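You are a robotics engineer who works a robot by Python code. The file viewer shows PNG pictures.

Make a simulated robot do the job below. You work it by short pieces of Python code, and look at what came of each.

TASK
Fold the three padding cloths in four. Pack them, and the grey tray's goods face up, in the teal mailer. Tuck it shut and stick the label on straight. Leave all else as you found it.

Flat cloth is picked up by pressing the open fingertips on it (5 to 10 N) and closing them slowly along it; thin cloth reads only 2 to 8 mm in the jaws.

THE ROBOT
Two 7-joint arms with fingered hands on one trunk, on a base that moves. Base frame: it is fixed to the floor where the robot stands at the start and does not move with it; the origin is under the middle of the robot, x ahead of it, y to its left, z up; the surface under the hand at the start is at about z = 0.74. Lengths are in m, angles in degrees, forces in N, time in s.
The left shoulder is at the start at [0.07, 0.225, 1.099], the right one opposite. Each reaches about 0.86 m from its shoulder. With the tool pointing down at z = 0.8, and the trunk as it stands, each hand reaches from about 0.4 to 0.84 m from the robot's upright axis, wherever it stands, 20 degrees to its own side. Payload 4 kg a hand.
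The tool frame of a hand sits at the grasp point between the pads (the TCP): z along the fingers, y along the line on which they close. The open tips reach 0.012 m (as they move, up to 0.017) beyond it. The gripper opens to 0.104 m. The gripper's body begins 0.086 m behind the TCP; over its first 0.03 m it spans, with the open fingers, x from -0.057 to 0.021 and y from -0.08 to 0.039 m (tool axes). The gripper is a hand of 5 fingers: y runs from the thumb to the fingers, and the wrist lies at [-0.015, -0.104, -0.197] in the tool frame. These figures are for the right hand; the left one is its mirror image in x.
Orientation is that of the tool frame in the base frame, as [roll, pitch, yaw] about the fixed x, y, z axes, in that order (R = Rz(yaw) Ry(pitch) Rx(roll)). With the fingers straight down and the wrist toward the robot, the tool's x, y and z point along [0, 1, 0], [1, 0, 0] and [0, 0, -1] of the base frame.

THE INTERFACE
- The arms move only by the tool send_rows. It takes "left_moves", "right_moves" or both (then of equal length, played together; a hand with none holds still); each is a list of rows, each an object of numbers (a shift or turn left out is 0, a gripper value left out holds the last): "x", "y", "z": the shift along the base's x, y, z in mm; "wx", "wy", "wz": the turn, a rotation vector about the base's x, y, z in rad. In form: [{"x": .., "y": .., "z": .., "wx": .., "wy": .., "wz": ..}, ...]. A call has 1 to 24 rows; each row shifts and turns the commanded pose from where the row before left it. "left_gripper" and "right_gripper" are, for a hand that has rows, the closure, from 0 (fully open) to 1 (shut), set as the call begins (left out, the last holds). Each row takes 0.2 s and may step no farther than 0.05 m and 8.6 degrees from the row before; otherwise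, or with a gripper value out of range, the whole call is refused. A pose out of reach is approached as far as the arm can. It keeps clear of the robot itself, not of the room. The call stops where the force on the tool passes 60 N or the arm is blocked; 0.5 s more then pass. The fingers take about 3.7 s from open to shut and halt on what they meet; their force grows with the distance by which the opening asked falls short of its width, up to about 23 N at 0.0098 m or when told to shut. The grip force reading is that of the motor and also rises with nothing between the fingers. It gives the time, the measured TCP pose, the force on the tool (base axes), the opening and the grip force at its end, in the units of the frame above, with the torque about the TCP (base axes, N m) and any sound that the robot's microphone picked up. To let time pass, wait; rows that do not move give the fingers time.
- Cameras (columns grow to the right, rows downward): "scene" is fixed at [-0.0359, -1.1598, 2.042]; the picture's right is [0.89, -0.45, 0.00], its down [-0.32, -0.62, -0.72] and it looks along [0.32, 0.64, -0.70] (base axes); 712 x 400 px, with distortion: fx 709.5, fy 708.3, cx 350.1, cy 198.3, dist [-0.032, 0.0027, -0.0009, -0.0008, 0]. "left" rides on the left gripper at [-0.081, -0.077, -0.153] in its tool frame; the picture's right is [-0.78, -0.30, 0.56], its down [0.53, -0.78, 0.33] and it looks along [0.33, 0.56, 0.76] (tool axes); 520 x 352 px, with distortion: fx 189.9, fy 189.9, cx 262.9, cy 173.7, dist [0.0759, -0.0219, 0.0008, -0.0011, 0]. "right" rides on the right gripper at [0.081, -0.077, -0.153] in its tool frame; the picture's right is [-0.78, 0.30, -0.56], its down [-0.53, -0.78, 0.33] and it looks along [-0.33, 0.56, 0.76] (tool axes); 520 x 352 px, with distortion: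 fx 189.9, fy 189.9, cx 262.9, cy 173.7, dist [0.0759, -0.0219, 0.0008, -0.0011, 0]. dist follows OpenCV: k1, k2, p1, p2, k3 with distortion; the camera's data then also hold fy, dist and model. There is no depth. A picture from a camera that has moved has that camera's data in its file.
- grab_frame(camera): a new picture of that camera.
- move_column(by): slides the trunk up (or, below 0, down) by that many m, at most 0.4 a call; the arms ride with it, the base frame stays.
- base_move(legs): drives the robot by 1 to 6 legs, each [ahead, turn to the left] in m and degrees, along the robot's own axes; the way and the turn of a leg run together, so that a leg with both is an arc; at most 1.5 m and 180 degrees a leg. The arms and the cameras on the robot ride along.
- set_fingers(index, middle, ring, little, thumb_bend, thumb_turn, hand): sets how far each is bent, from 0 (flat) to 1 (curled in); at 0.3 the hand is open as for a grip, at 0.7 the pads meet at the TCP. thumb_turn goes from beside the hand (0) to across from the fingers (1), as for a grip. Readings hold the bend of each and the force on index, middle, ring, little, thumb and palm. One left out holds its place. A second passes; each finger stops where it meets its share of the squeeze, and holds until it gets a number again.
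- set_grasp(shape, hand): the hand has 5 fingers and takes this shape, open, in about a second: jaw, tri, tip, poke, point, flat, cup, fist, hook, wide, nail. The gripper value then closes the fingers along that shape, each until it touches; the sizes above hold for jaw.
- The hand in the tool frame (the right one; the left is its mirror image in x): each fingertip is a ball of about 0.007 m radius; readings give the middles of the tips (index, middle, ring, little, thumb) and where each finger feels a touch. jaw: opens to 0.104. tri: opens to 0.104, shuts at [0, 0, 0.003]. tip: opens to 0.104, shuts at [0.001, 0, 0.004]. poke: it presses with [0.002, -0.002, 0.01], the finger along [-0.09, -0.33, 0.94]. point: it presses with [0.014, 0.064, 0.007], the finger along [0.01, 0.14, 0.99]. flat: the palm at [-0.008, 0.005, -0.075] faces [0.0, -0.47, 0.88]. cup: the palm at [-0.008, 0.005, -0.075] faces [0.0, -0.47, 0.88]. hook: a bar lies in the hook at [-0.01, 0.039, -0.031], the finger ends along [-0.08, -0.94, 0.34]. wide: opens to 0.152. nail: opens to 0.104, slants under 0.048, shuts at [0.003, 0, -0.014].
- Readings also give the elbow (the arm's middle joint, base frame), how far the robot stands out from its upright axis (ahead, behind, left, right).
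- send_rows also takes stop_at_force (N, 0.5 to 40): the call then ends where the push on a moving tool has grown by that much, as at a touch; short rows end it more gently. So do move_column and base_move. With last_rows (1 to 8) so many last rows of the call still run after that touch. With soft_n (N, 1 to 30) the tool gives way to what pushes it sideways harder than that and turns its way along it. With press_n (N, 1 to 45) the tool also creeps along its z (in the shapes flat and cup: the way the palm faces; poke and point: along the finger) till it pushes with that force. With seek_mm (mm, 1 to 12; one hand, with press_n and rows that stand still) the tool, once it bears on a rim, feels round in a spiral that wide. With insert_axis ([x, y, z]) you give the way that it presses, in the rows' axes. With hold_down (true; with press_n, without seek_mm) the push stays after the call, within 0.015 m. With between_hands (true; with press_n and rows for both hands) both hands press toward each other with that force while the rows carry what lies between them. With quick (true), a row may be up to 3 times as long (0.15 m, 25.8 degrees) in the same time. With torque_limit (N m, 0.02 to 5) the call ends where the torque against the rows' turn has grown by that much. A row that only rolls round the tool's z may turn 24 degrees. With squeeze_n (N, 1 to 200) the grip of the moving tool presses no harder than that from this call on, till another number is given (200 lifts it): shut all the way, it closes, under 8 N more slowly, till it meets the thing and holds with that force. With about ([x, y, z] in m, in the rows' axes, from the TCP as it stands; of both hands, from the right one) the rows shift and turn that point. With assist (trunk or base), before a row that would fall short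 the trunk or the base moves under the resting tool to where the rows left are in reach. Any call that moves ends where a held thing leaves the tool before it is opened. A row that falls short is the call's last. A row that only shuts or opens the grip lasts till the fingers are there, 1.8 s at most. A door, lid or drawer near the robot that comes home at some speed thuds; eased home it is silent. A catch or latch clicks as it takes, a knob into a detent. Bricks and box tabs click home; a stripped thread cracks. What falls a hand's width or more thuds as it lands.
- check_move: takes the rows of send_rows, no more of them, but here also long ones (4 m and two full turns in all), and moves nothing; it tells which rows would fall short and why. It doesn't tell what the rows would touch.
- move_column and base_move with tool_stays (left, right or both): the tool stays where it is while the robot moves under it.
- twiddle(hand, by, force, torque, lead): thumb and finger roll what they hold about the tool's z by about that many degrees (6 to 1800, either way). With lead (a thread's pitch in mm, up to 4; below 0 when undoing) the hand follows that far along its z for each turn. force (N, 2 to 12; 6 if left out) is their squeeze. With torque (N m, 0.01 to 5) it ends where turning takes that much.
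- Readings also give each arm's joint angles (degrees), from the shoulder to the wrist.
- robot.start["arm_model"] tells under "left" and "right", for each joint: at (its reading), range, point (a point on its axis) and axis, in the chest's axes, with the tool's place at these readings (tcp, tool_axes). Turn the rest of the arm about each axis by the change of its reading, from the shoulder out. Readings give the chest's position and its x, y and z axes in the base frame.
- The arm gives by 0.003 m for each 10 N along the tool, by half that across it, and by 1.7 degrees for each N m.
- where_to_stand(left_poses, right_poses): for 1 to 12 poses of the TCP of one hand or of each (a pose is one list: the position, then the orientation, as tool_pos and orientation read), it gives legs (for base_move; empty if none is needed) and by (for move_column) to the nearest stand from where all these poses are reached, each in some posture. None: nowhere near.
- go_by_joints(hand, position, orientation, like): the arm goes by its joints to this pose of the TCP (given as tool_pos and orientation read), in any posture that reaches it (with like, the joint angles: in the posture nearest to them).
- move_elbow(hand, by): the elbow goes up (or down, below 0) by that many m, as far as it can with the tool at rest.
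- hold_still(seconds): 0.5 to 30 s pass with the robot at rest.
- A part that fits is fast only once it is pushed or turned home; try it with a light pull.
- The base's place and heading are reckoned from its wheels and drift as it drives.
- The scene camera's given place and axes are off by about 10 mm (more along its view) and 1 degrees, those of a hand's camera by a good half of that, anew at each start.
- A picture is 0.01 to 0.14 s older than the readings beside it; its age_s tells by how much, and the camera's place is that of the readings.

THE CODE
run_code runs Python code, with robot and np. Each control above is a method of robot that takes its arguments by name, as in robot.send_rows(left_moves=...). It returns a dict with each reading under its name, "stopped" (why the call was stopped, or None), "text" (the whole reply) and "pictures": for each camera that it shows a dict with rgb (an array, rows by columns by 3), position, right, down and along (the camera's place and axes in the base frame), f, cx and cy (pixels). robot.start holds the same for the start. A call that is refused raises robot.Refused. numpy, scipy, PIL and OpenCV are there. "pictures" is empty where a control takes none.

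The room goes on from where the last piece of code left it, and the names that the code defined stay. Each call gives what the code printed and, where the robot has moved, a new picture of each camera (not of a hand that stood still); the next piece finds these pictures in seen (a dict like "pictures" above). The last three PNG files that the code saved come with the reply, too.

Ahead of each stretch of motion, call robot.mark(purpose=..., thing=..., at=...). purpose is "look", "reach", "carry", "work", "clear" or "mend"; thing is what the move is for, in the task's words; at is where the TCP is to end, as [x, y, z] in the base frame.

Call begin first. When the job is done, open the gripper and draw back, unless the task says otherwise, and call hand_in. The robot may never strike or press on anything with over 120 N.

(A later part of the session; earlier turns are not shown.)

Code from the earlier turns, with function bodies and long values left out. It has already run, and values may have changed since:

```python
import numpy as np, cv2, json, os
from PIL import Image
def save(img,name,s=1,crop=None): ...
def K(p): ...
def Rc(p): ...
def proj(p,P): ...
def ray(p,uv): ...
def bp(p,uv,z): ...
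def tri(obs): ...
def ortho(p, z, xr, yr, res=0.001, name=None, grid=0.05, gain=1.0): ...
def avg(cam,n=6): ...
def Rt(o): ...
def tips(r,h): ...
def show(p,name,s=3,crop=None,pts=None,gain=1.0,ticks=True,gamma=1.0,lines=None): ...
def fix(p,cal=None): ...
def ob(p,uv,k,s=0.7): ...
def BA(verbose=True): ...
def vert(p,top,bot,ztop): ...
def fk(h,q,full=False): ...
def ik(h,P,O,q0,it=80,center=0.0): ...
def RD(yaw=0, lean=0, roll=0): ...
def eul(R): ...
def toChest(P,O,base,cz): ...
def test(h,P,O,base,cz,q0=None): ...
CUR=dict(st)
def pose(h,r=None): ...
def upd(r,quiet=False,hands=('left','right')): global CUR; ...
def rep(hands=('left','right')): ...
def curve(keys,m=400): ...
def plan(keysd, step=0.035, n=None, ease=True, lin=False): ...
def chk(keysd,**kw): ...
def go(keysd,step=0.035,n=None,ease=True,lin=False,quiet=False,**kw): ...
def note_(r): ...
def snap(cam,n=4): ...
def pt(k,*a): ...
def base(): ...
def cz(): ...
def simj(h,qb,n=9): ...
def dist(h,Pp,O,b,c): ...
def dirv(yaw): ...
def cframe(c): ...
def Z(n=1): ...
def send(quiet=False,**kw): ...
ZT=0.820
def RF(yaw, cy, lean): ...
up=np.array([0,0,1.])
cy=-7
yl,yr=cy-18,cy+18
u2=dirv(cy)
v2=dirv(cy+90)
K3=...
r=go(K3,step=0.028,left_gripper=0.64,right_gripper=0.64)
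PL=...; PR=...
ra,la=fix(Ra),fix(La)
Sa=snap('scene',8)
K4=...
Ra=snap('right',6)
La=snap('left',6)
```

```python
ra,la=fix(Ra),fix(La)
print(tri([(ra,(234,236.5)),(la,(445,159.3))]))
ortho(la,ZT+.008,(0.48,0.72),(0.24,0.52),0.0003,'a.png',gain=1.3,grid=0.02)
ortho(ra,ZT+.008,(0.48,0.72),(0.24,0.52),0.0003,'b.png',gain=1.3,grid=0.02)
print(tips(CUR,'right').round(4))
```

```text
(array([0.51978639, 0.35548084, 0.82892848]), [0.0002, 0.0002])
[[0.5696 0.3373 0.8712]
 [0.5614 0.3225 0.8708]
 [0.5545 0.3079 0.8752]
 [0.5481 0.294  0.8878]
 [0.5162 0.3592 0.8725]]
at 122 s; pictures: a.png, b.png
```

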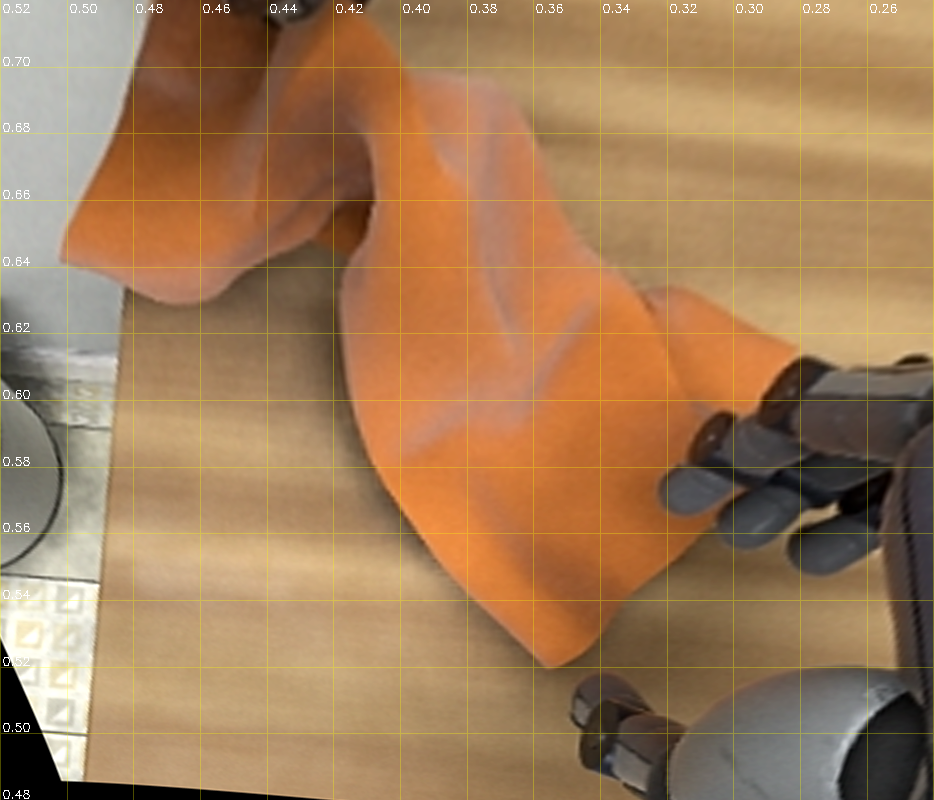

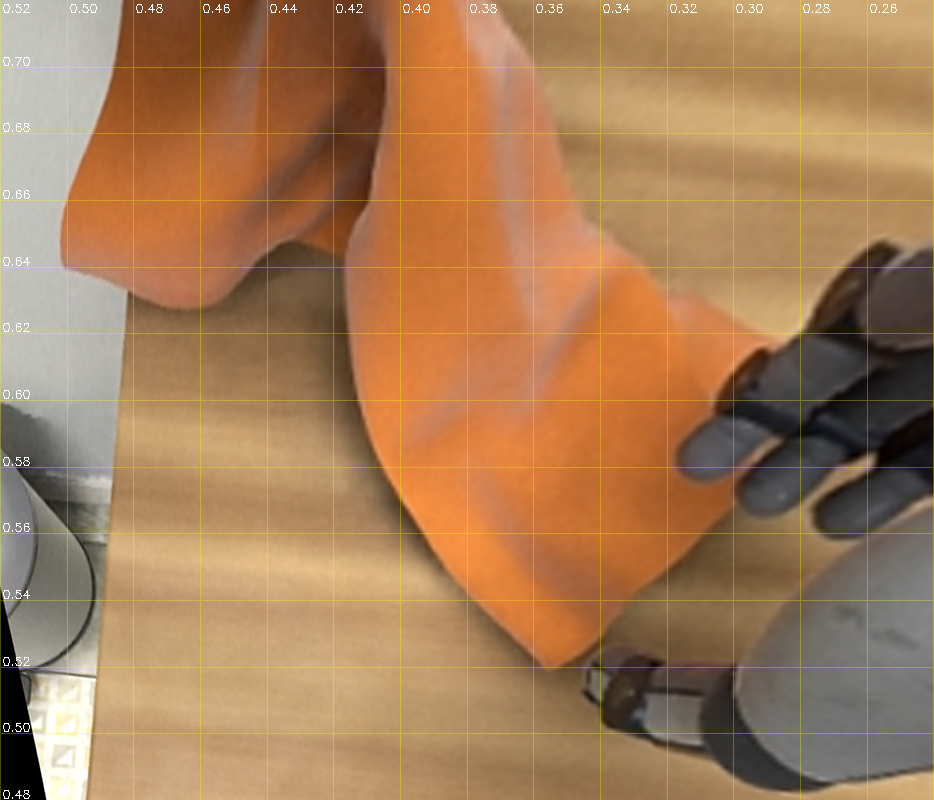

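```python
PR=np.array([0.548,0.369,ZT])
r=go({'right':[(PR+[0,-0.002,0.04],RD(-33)),(PR+up*0.016,RD(-34))]},step=0.018)
send(True,right_moves=Z(3),press_n=6)
send(right_moves=Z(9),press_n=6,right_gripper=1.0,squeeze_n=12)
print(CUR['right_fingertips'],CUR['right_bend'])
Ra=snap('right',6);La=snap('left',6)
show(Ra,'a.png',4,(20,0,340,320),gamma=0.7);show(La,'b.png',4,(200,0,520,320),gamma=0.7)
```

```text
t 123.1 stopped None base [0.0044, 0.2216, 8.5] cz 1.3082 {}
  right [0.548, 0.3691, 0.8359] [-180.0, 0.2, 56.0] F [0.1, 0.8, -0.2] w 0.041 gf 0.0 ff [0.0, 0.0, 0.0, 0.1, 0.0, 0.0] q [48.1, -14.3, -73.8, 46.9, 6.6, -89.1, 105.3] el [0.326, 0.14, 1.102]
  >> right joints allow a turn about the tool's z of: [0.0, -100.0]
t 128.4 stopped None base [0.0044, 0.2216, 8.5] cz 1.3082 {}
  right [0.5476, 0.3698, 0.833] [179.9, 0.0, 56.1] F [-1.3, 1.0, 8.2] w 0.0 gf 11.9 ff [0.1, 0.0, 0.1, 0.0, 0.0, 0.0] q [47.8, -14.8, -73.7, 45.9, 6.2, -88.3, 105.4] el [0.324, 0.142, 1.101]
  >> left_mean force: [0.48, 0.61, -0.37] | right_mean force: [-0.57, 1.0, 5.9] | right joints allow a turn about the tool's z of: [0.0, -100.0]
[[0.0066, 0.0036, 0.0037], [-0.0107, 0.0027, 0.0041], [-0.0265, -0.0001, 0.0003], [-0.0414, 0.0018, -0.0117], [-0.0007, -0.0099, 0.0035]] [0.7, 0.71, 0.72, 0.72, 0.7, 1.0]
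at 128 s; pictures: scene, right, a.png, b.png
```

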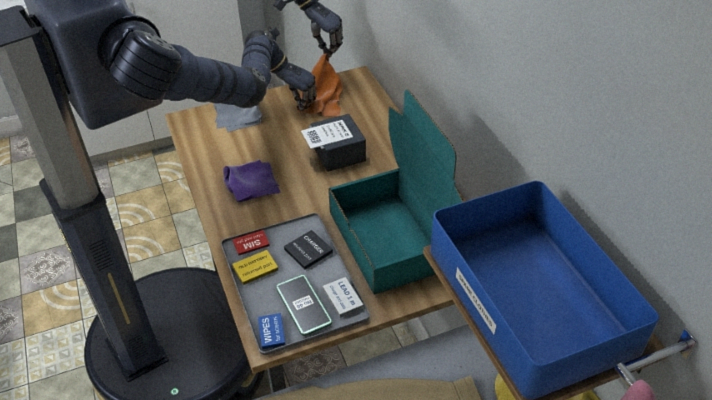

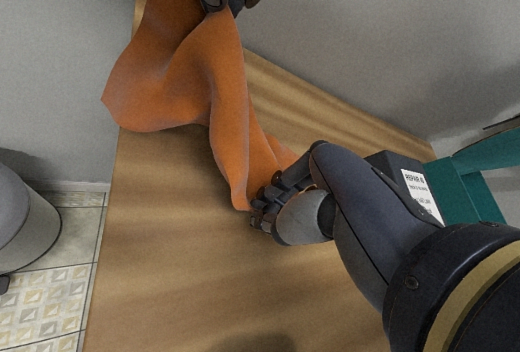

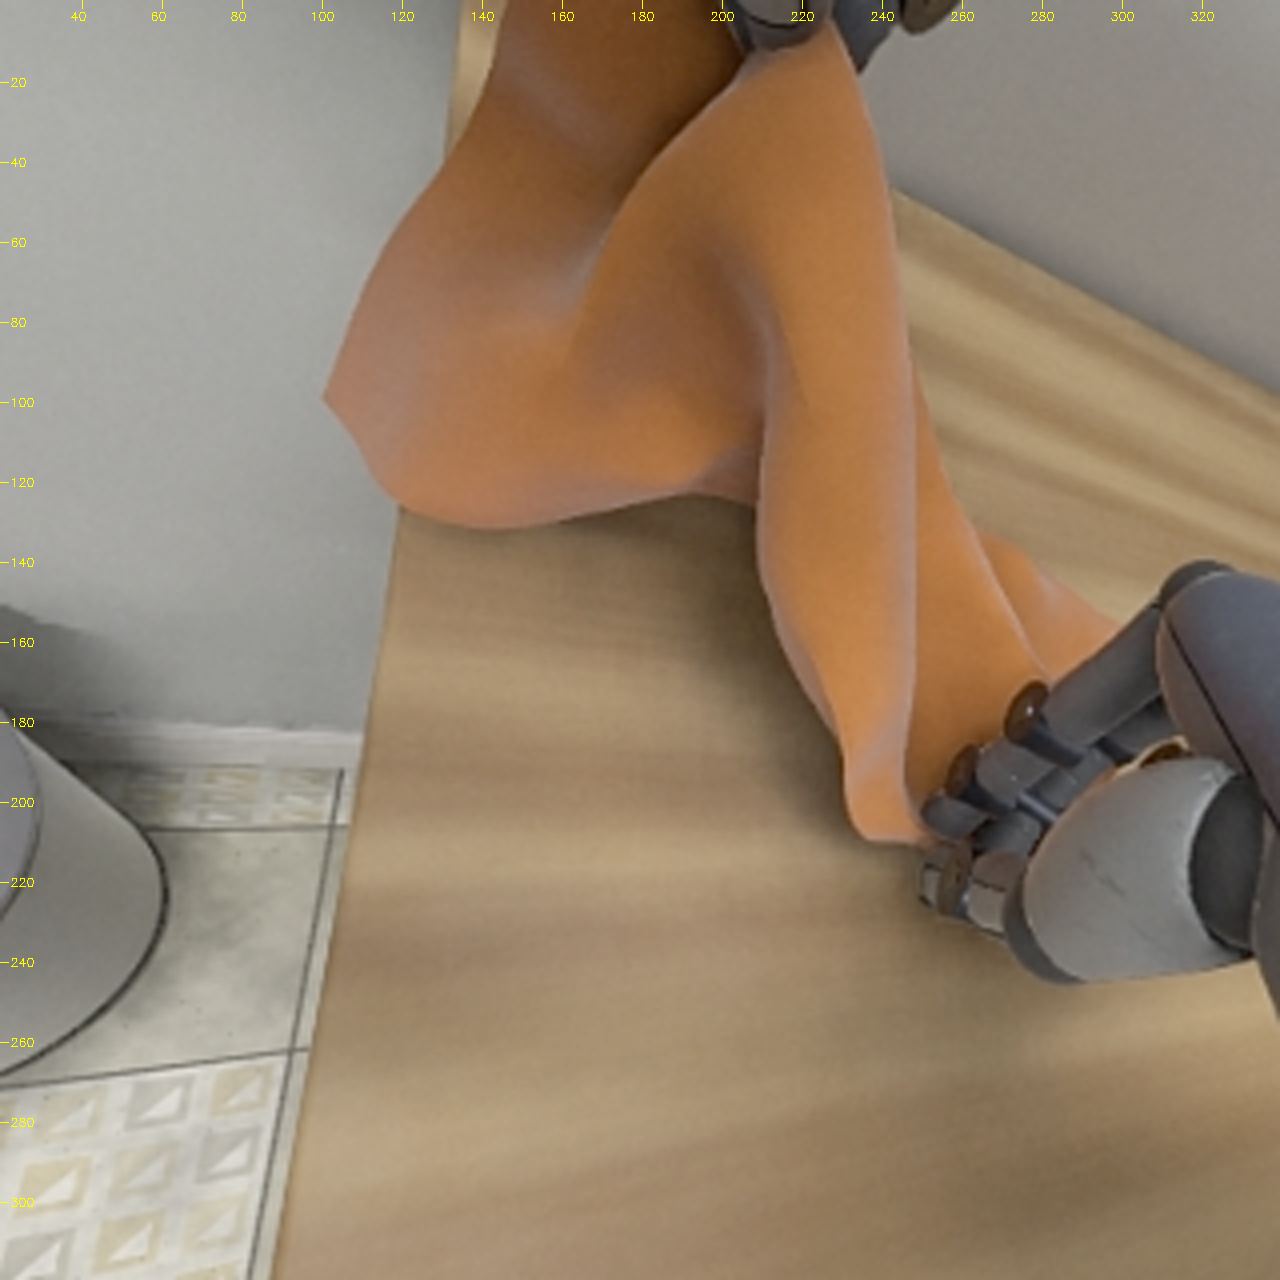

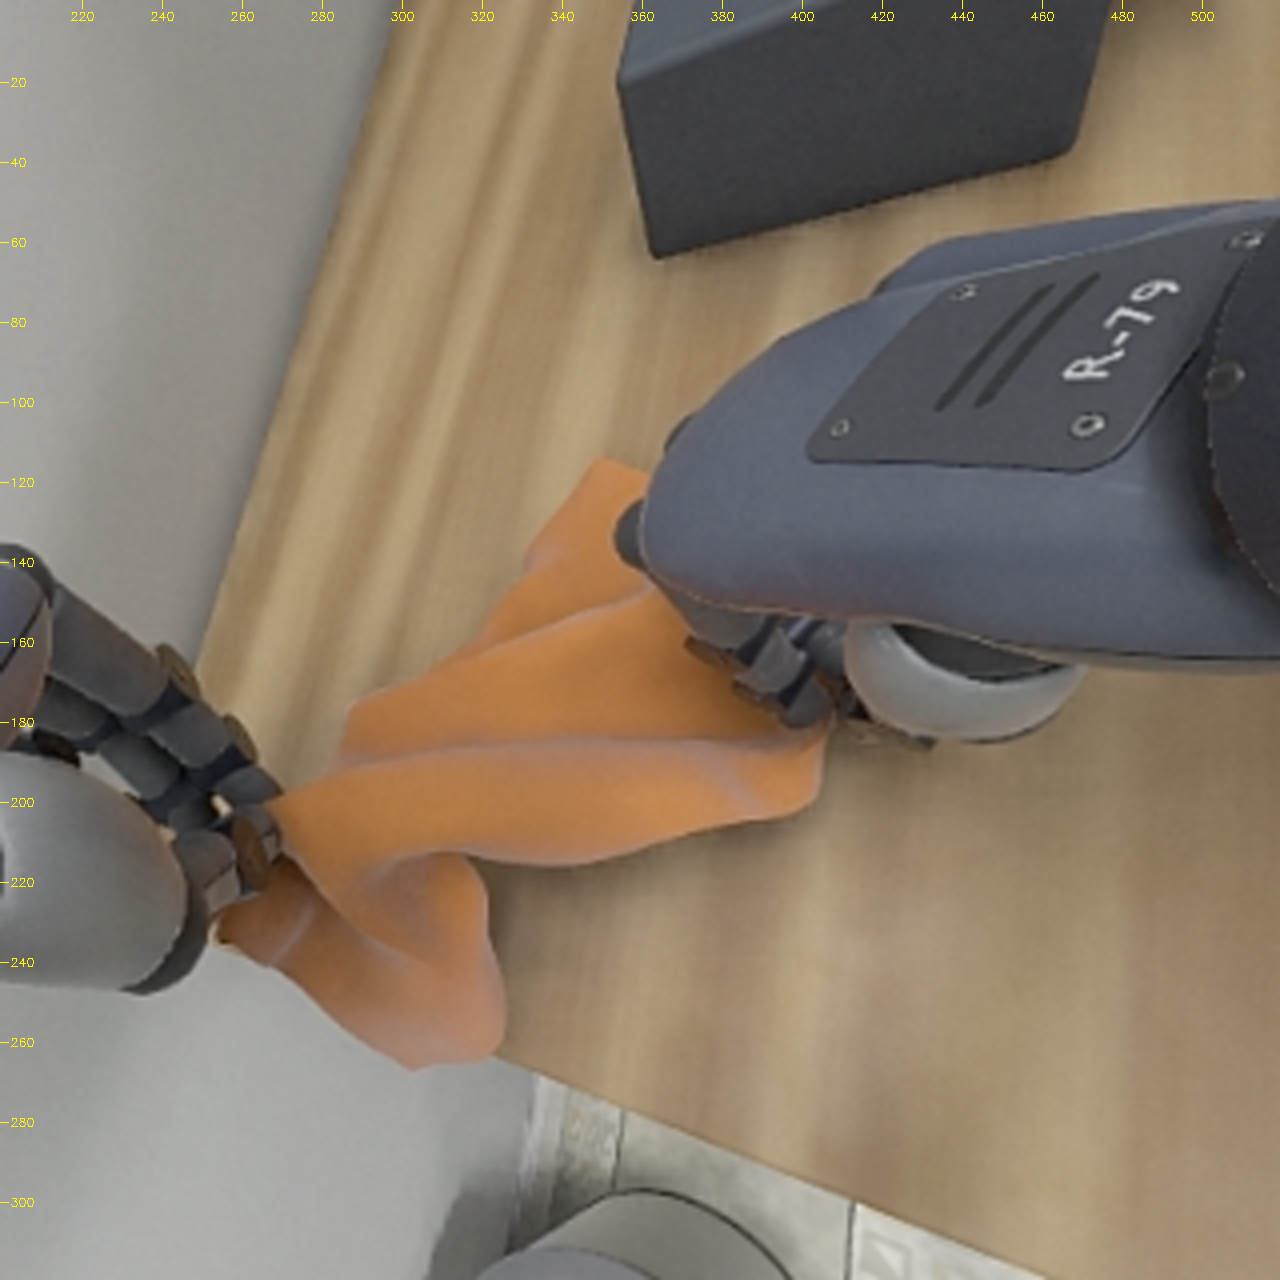

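```python
K5={'left':[((0.656,0.444,0.935),RD(-50)),((0.648,0.44,0.955),RD(-38)),((0.64,0.436,0.968),RD(-26))],'right':[((0.548,0.345,0.88),RD(-28)),((0.575,0.298,0.93),RD(-10)),((0.618,0.266,0.968),RD(9))]}
go(K5,step=0.02)
print(CUR['left_fingertips'],CUR['right_fingertips'])
Ra=snap('right',6);La=snap('left',6);Sa=snap('scene',6)
show(Ra,'a.png',4,(20,0,340,320),gamma=0.7);show(La,'b.png',4,(200,0,520,320),gamma=0.7);show(Sa,'c.png',10,(280,20,380,135),gamma=0.8)
```

```text
t 131.7 stopped None base [0.0044, 0.2216, 8.5] cz 1.3085 {}
  left [0.6409, 0.4361, 0.9671] [-180.0, 0.0, 64.3] F [1.4, 1.2, -1.1] w 0.0032 gf 23.1 ff [0.0, 0.0, 0.1, 0.0, 0.0, 0.1] q [63.5, 31.0, -71.3, 74.3, 62.6, -51.2, 7.7] el [0.28, 0.642, 1.184]
  right [0.6189, 0.265, 0.9644] [-179.9, 0.1, 98.9] F [0.6, 1.6, -0.3] w 0.0 gf 12.4 ff [0.0, 0.0, 0.0, 0.0, 0.1, 0.0] q [64.7, 21.5, -80.1, 86.5, 32.7, -72.9, 68.2] el [0.403, -0.054, 1.177]
  >> left joints allow a turn about the tool's z of: [60.0, -130.0] | right joints allow a turn about the tool's z of: [100.0, -120.0]
[[-0.0037, 0.0124, 0.0048], [0.0112, 0.0044, 0.0018], [0.0275, 0.0031, 0.0003], [0.0423, 0.005, -0.0123], [-0.0009, 0.0006, -0.0017]] [[0.0077, 0.0032, 0.0042], [-0.0107, 0.0027, 0.0041], [-0.0265, -0.0001, 0.0003], [-0.0414, 0.0018, -0.0117], [0.0001, -0.009, 0.0037]]
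at 133 s; pictures: scene, right, left, a.png, b.png, c.png
```

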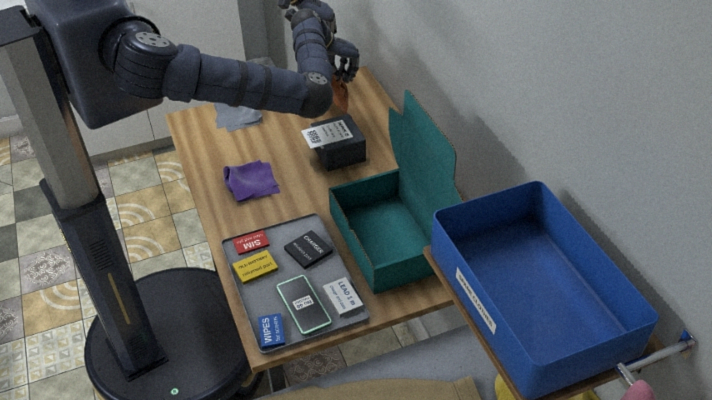

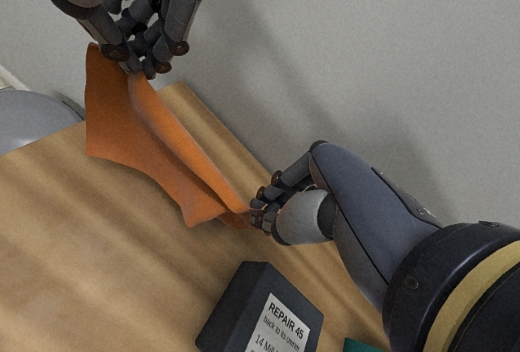

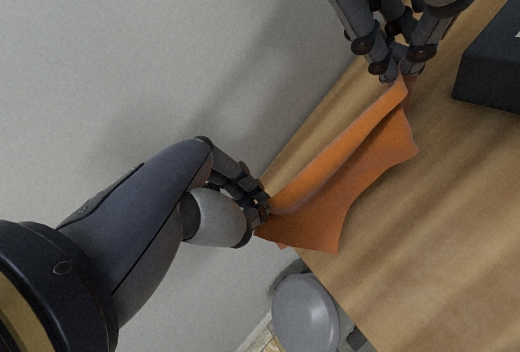

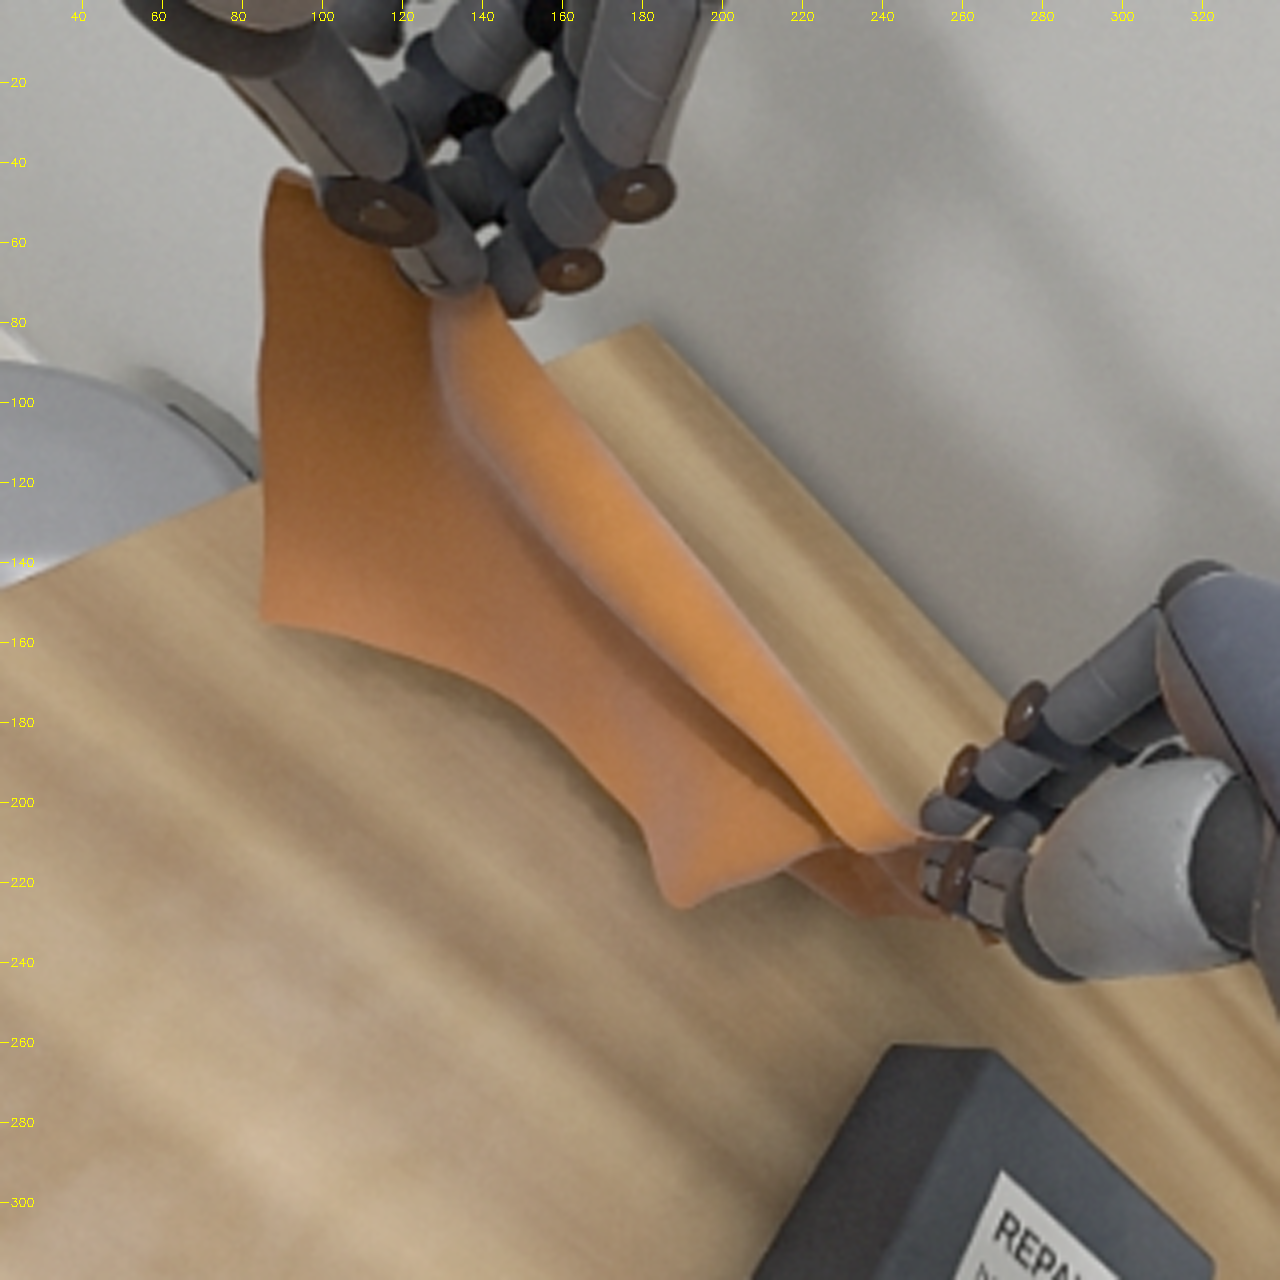

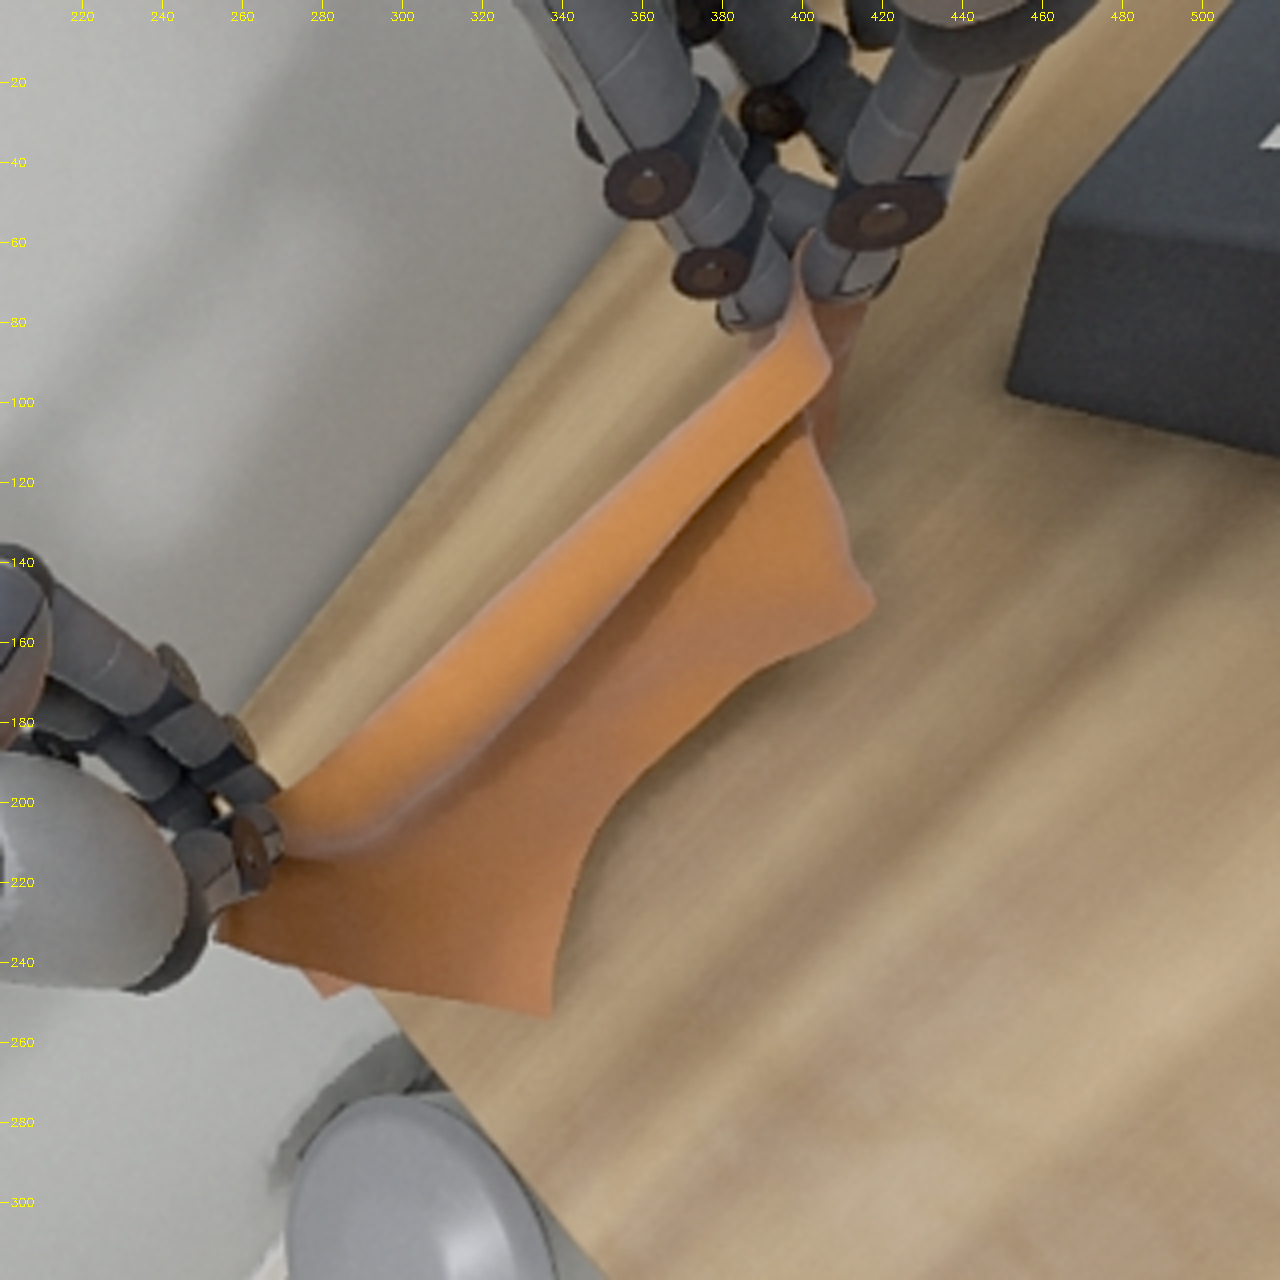

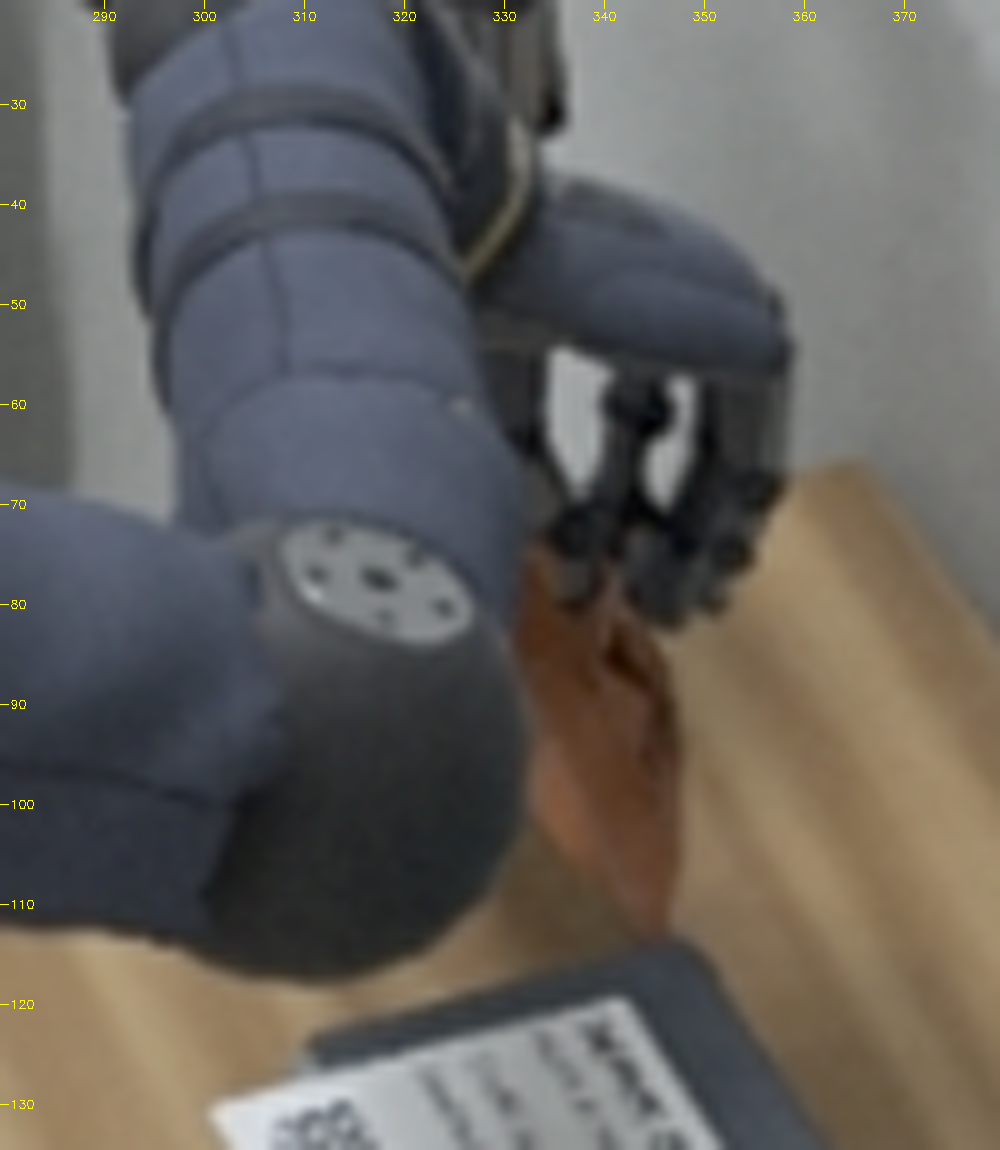

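```python
cy=-7;u2=dirv(cy);v2=dirv(cy+90);yl,yr=-26,9
BL=np.array([0.503,0.452,ZT]);BR=BL-v2*0.174
ks=[(0.07,0.158,0),(0.0,0.15,0),(0.025,0.118,2),(0.068,0.083,6),(0.108,0.046,10),(0.13,0.026,12),(0.148,0.02,12)]
K6={'left':[(BL+u2*a+up*b,RF(yl,cy,l)) for a,b,l in ks],'right':[(BR+u2*a+up*b,RF(yr,cy,l)) for a,b,l in ks]}
chk(K6,step=0.02)
robot.mark(purpose='work',thing='orange padding cloth',at=[0.63,0.26,0.84])
go(K6,step=0.02)
Ra=snap('right',6);La=snap('left',6)
show(Ra,'a.png',4,(0,0,340,350),gamma=0.7);show(La,'b.png',4,(180,0,520,350),gamma=0.7)
```

```text
18 rows: every row is in reach
left fingertips at the last pose, as now bent (base frame): [[0.658, 0.426, 0.834], [0.658, 0.442, 0.837], [0.664, 0.457, 0.838], [0.675, 0.469, 0.848], [0.65, 0.433, 0.841]]
right fingertips at the last pose, as now bent (base frame): [[0.629, 0.269, 0.834], [0.631, 0.252, 0.835], [0.632, 0.234, 0.838], [0.638, 0.219, 0.849], [0.618, 0.26, 0.838]]
t 136.6 stopped None base [0.0044, 0.2216, 8.5] cz 1.308 {}
  left [0.6494, 0.4343, 0.8406] [-168.9, 3.9, 64.0] F [0.3, 0.1, -0.5] w 0.0032 gf 23.6 ff [0.0, 0.0, 0.0, 0.0, 0.0, 0.0] q [59.9, 12.7, -71.0, 36.6, 74.3, -49.0, -16.0] el [0.315, 0.5459, 1.15]
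  right [0.6273, 0.2614, 0.8399] [-168.2, -3.3, 98.7] F [1.1, 0.5, -1.4] w 0.0 gf 12.3 ff [0.0, 0.0, 0.0, 0.0, 0.0, 0.1] q [57.5, 13.6, -79.8, 60.3, 42.4, -57.8, 55.3] el [0.387, -0.012, 1.136]
  >> left joints allow a turn about the tool's z of: [10.0, -80.0] | right joints allow a turn about the tool's z of: [60.0, -70.0]
at 137 s; pictures: scene, right, left, a.png, b.png
```

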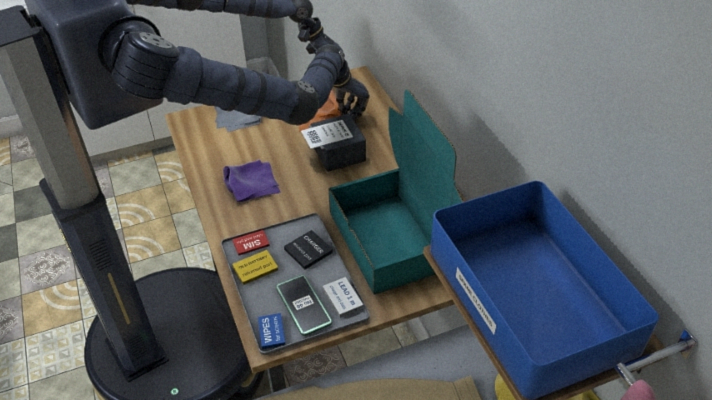

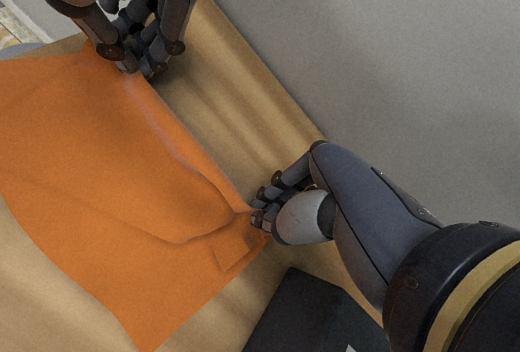

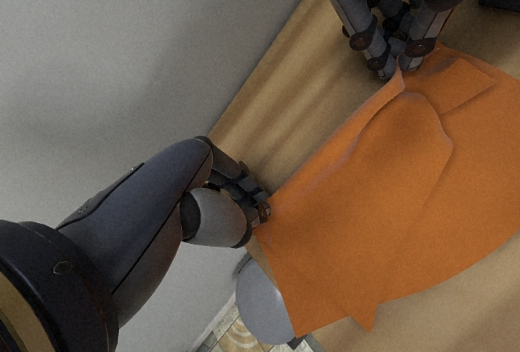

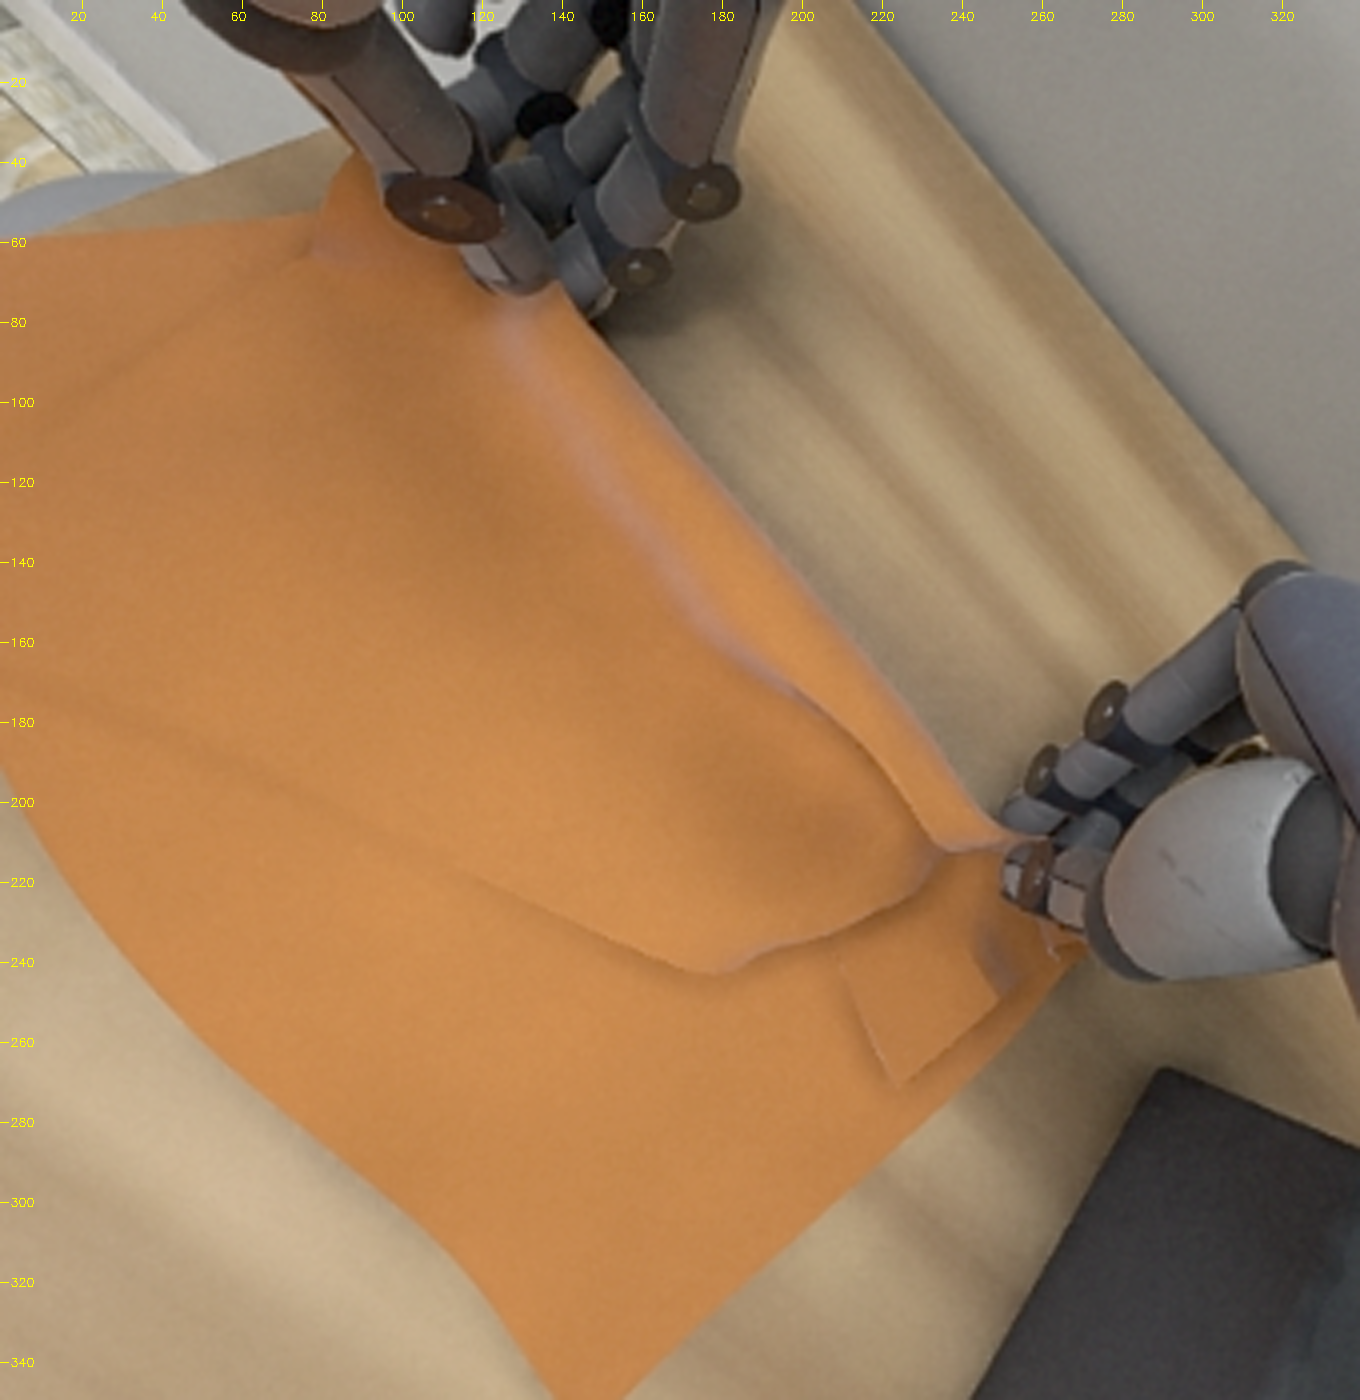

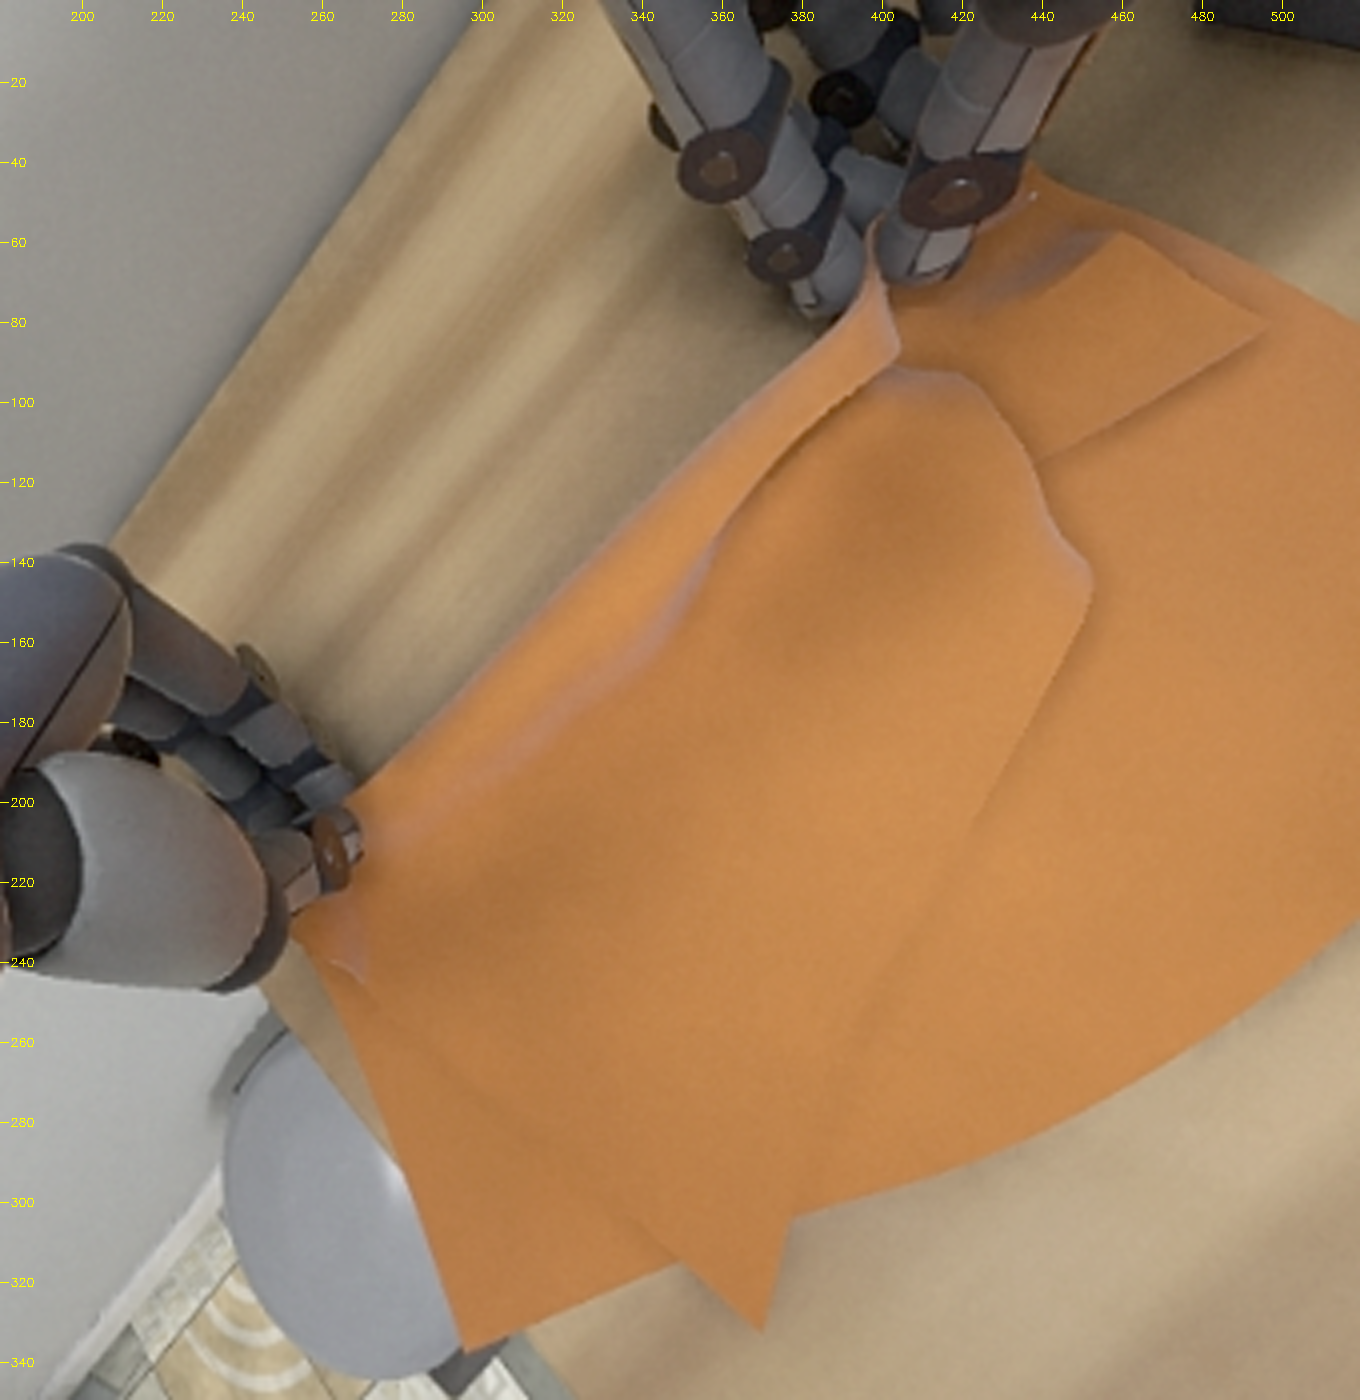

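```python
robot.mark(purpose='mend',thing='orange padding cloth',at=[0.59,0.26,0.92])
send(True,left_moves=Z(5),right_moves=Z(5),left_gripper=0.64,right_gripper=0.64)
PL0,_=pose('left');PR0,_=pose('right')
go({'left':[(PL0+up*0.035+u2*0.003,RF(yl,cy,11)),((0.615,0.46,0.92),RD(-28))],'right':[(PR0+up*0.035+u2*0.003,RF(yr,cy,11)),((0.60,0.262,0.92),RD(10))]},step=0.025)
Ra=snap('right',8);La=snap('left',8)
def enh(name,clip=4):
    a=np.array(Image.open(name)); lab=cv2.cvtColor(a,cv2.COLOR_RGB2LAB); lab[...,0]=cv2.createCLAHE(clip,(4,4)).apply(lab[...,0]); Image.fromarray(cv2.cvtColor(lab,cv2.COLOR_LAB2RGB)).save(name)
ortho(fix(Ra),ZT+.005,(0.42,0.70),(0.18,0.52),0.0003,'a.png',grid=0.02);enh('a.png')
ortho(fix(La),ZT+.005,(0.42,0.70),(0.18,0.52),0.0003,'b.png',grid=0.02);enh('b.png')
```

```text
t 140.2 stopped None base [0.0044, 0.2216, 8.5] cz 1.3087 {}
  left [0.6147, 0.4592, 0.9198] [-179.8, 0.0, 62.1] F [1.6, 0.5, -1.1] w 0.039 gf 0.1 ff [0.1, 0.0, 0.1, 0.0, 0.1, 0.0] q [58.9, 35.2, -73.1, 75.8, 64.1, -45.3, 3.3] el [0.256, 0.659, 1.169]
  right [0.6008, 0.262, 0.9209] [179.7, -0.2, 100.0] F [0.9, 0.2, -0.6] w 0.0384 gf 0.1 ff [0.0, 0.1, 0.1, 0.0, 0.0, 0.1] q [59.9, 22.3, -81.9, 87.4, 27.4, -69.5, 70.7] el [0.39, -0.06, 1.154]
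  >> left joints allow a turn about the tool's z of: [60.0, -140.0] | right joints allow a turn about the tool's z of: [100.0, -120.0]
at 140 s; pictures: scene, right, left, a.png, b.png
```

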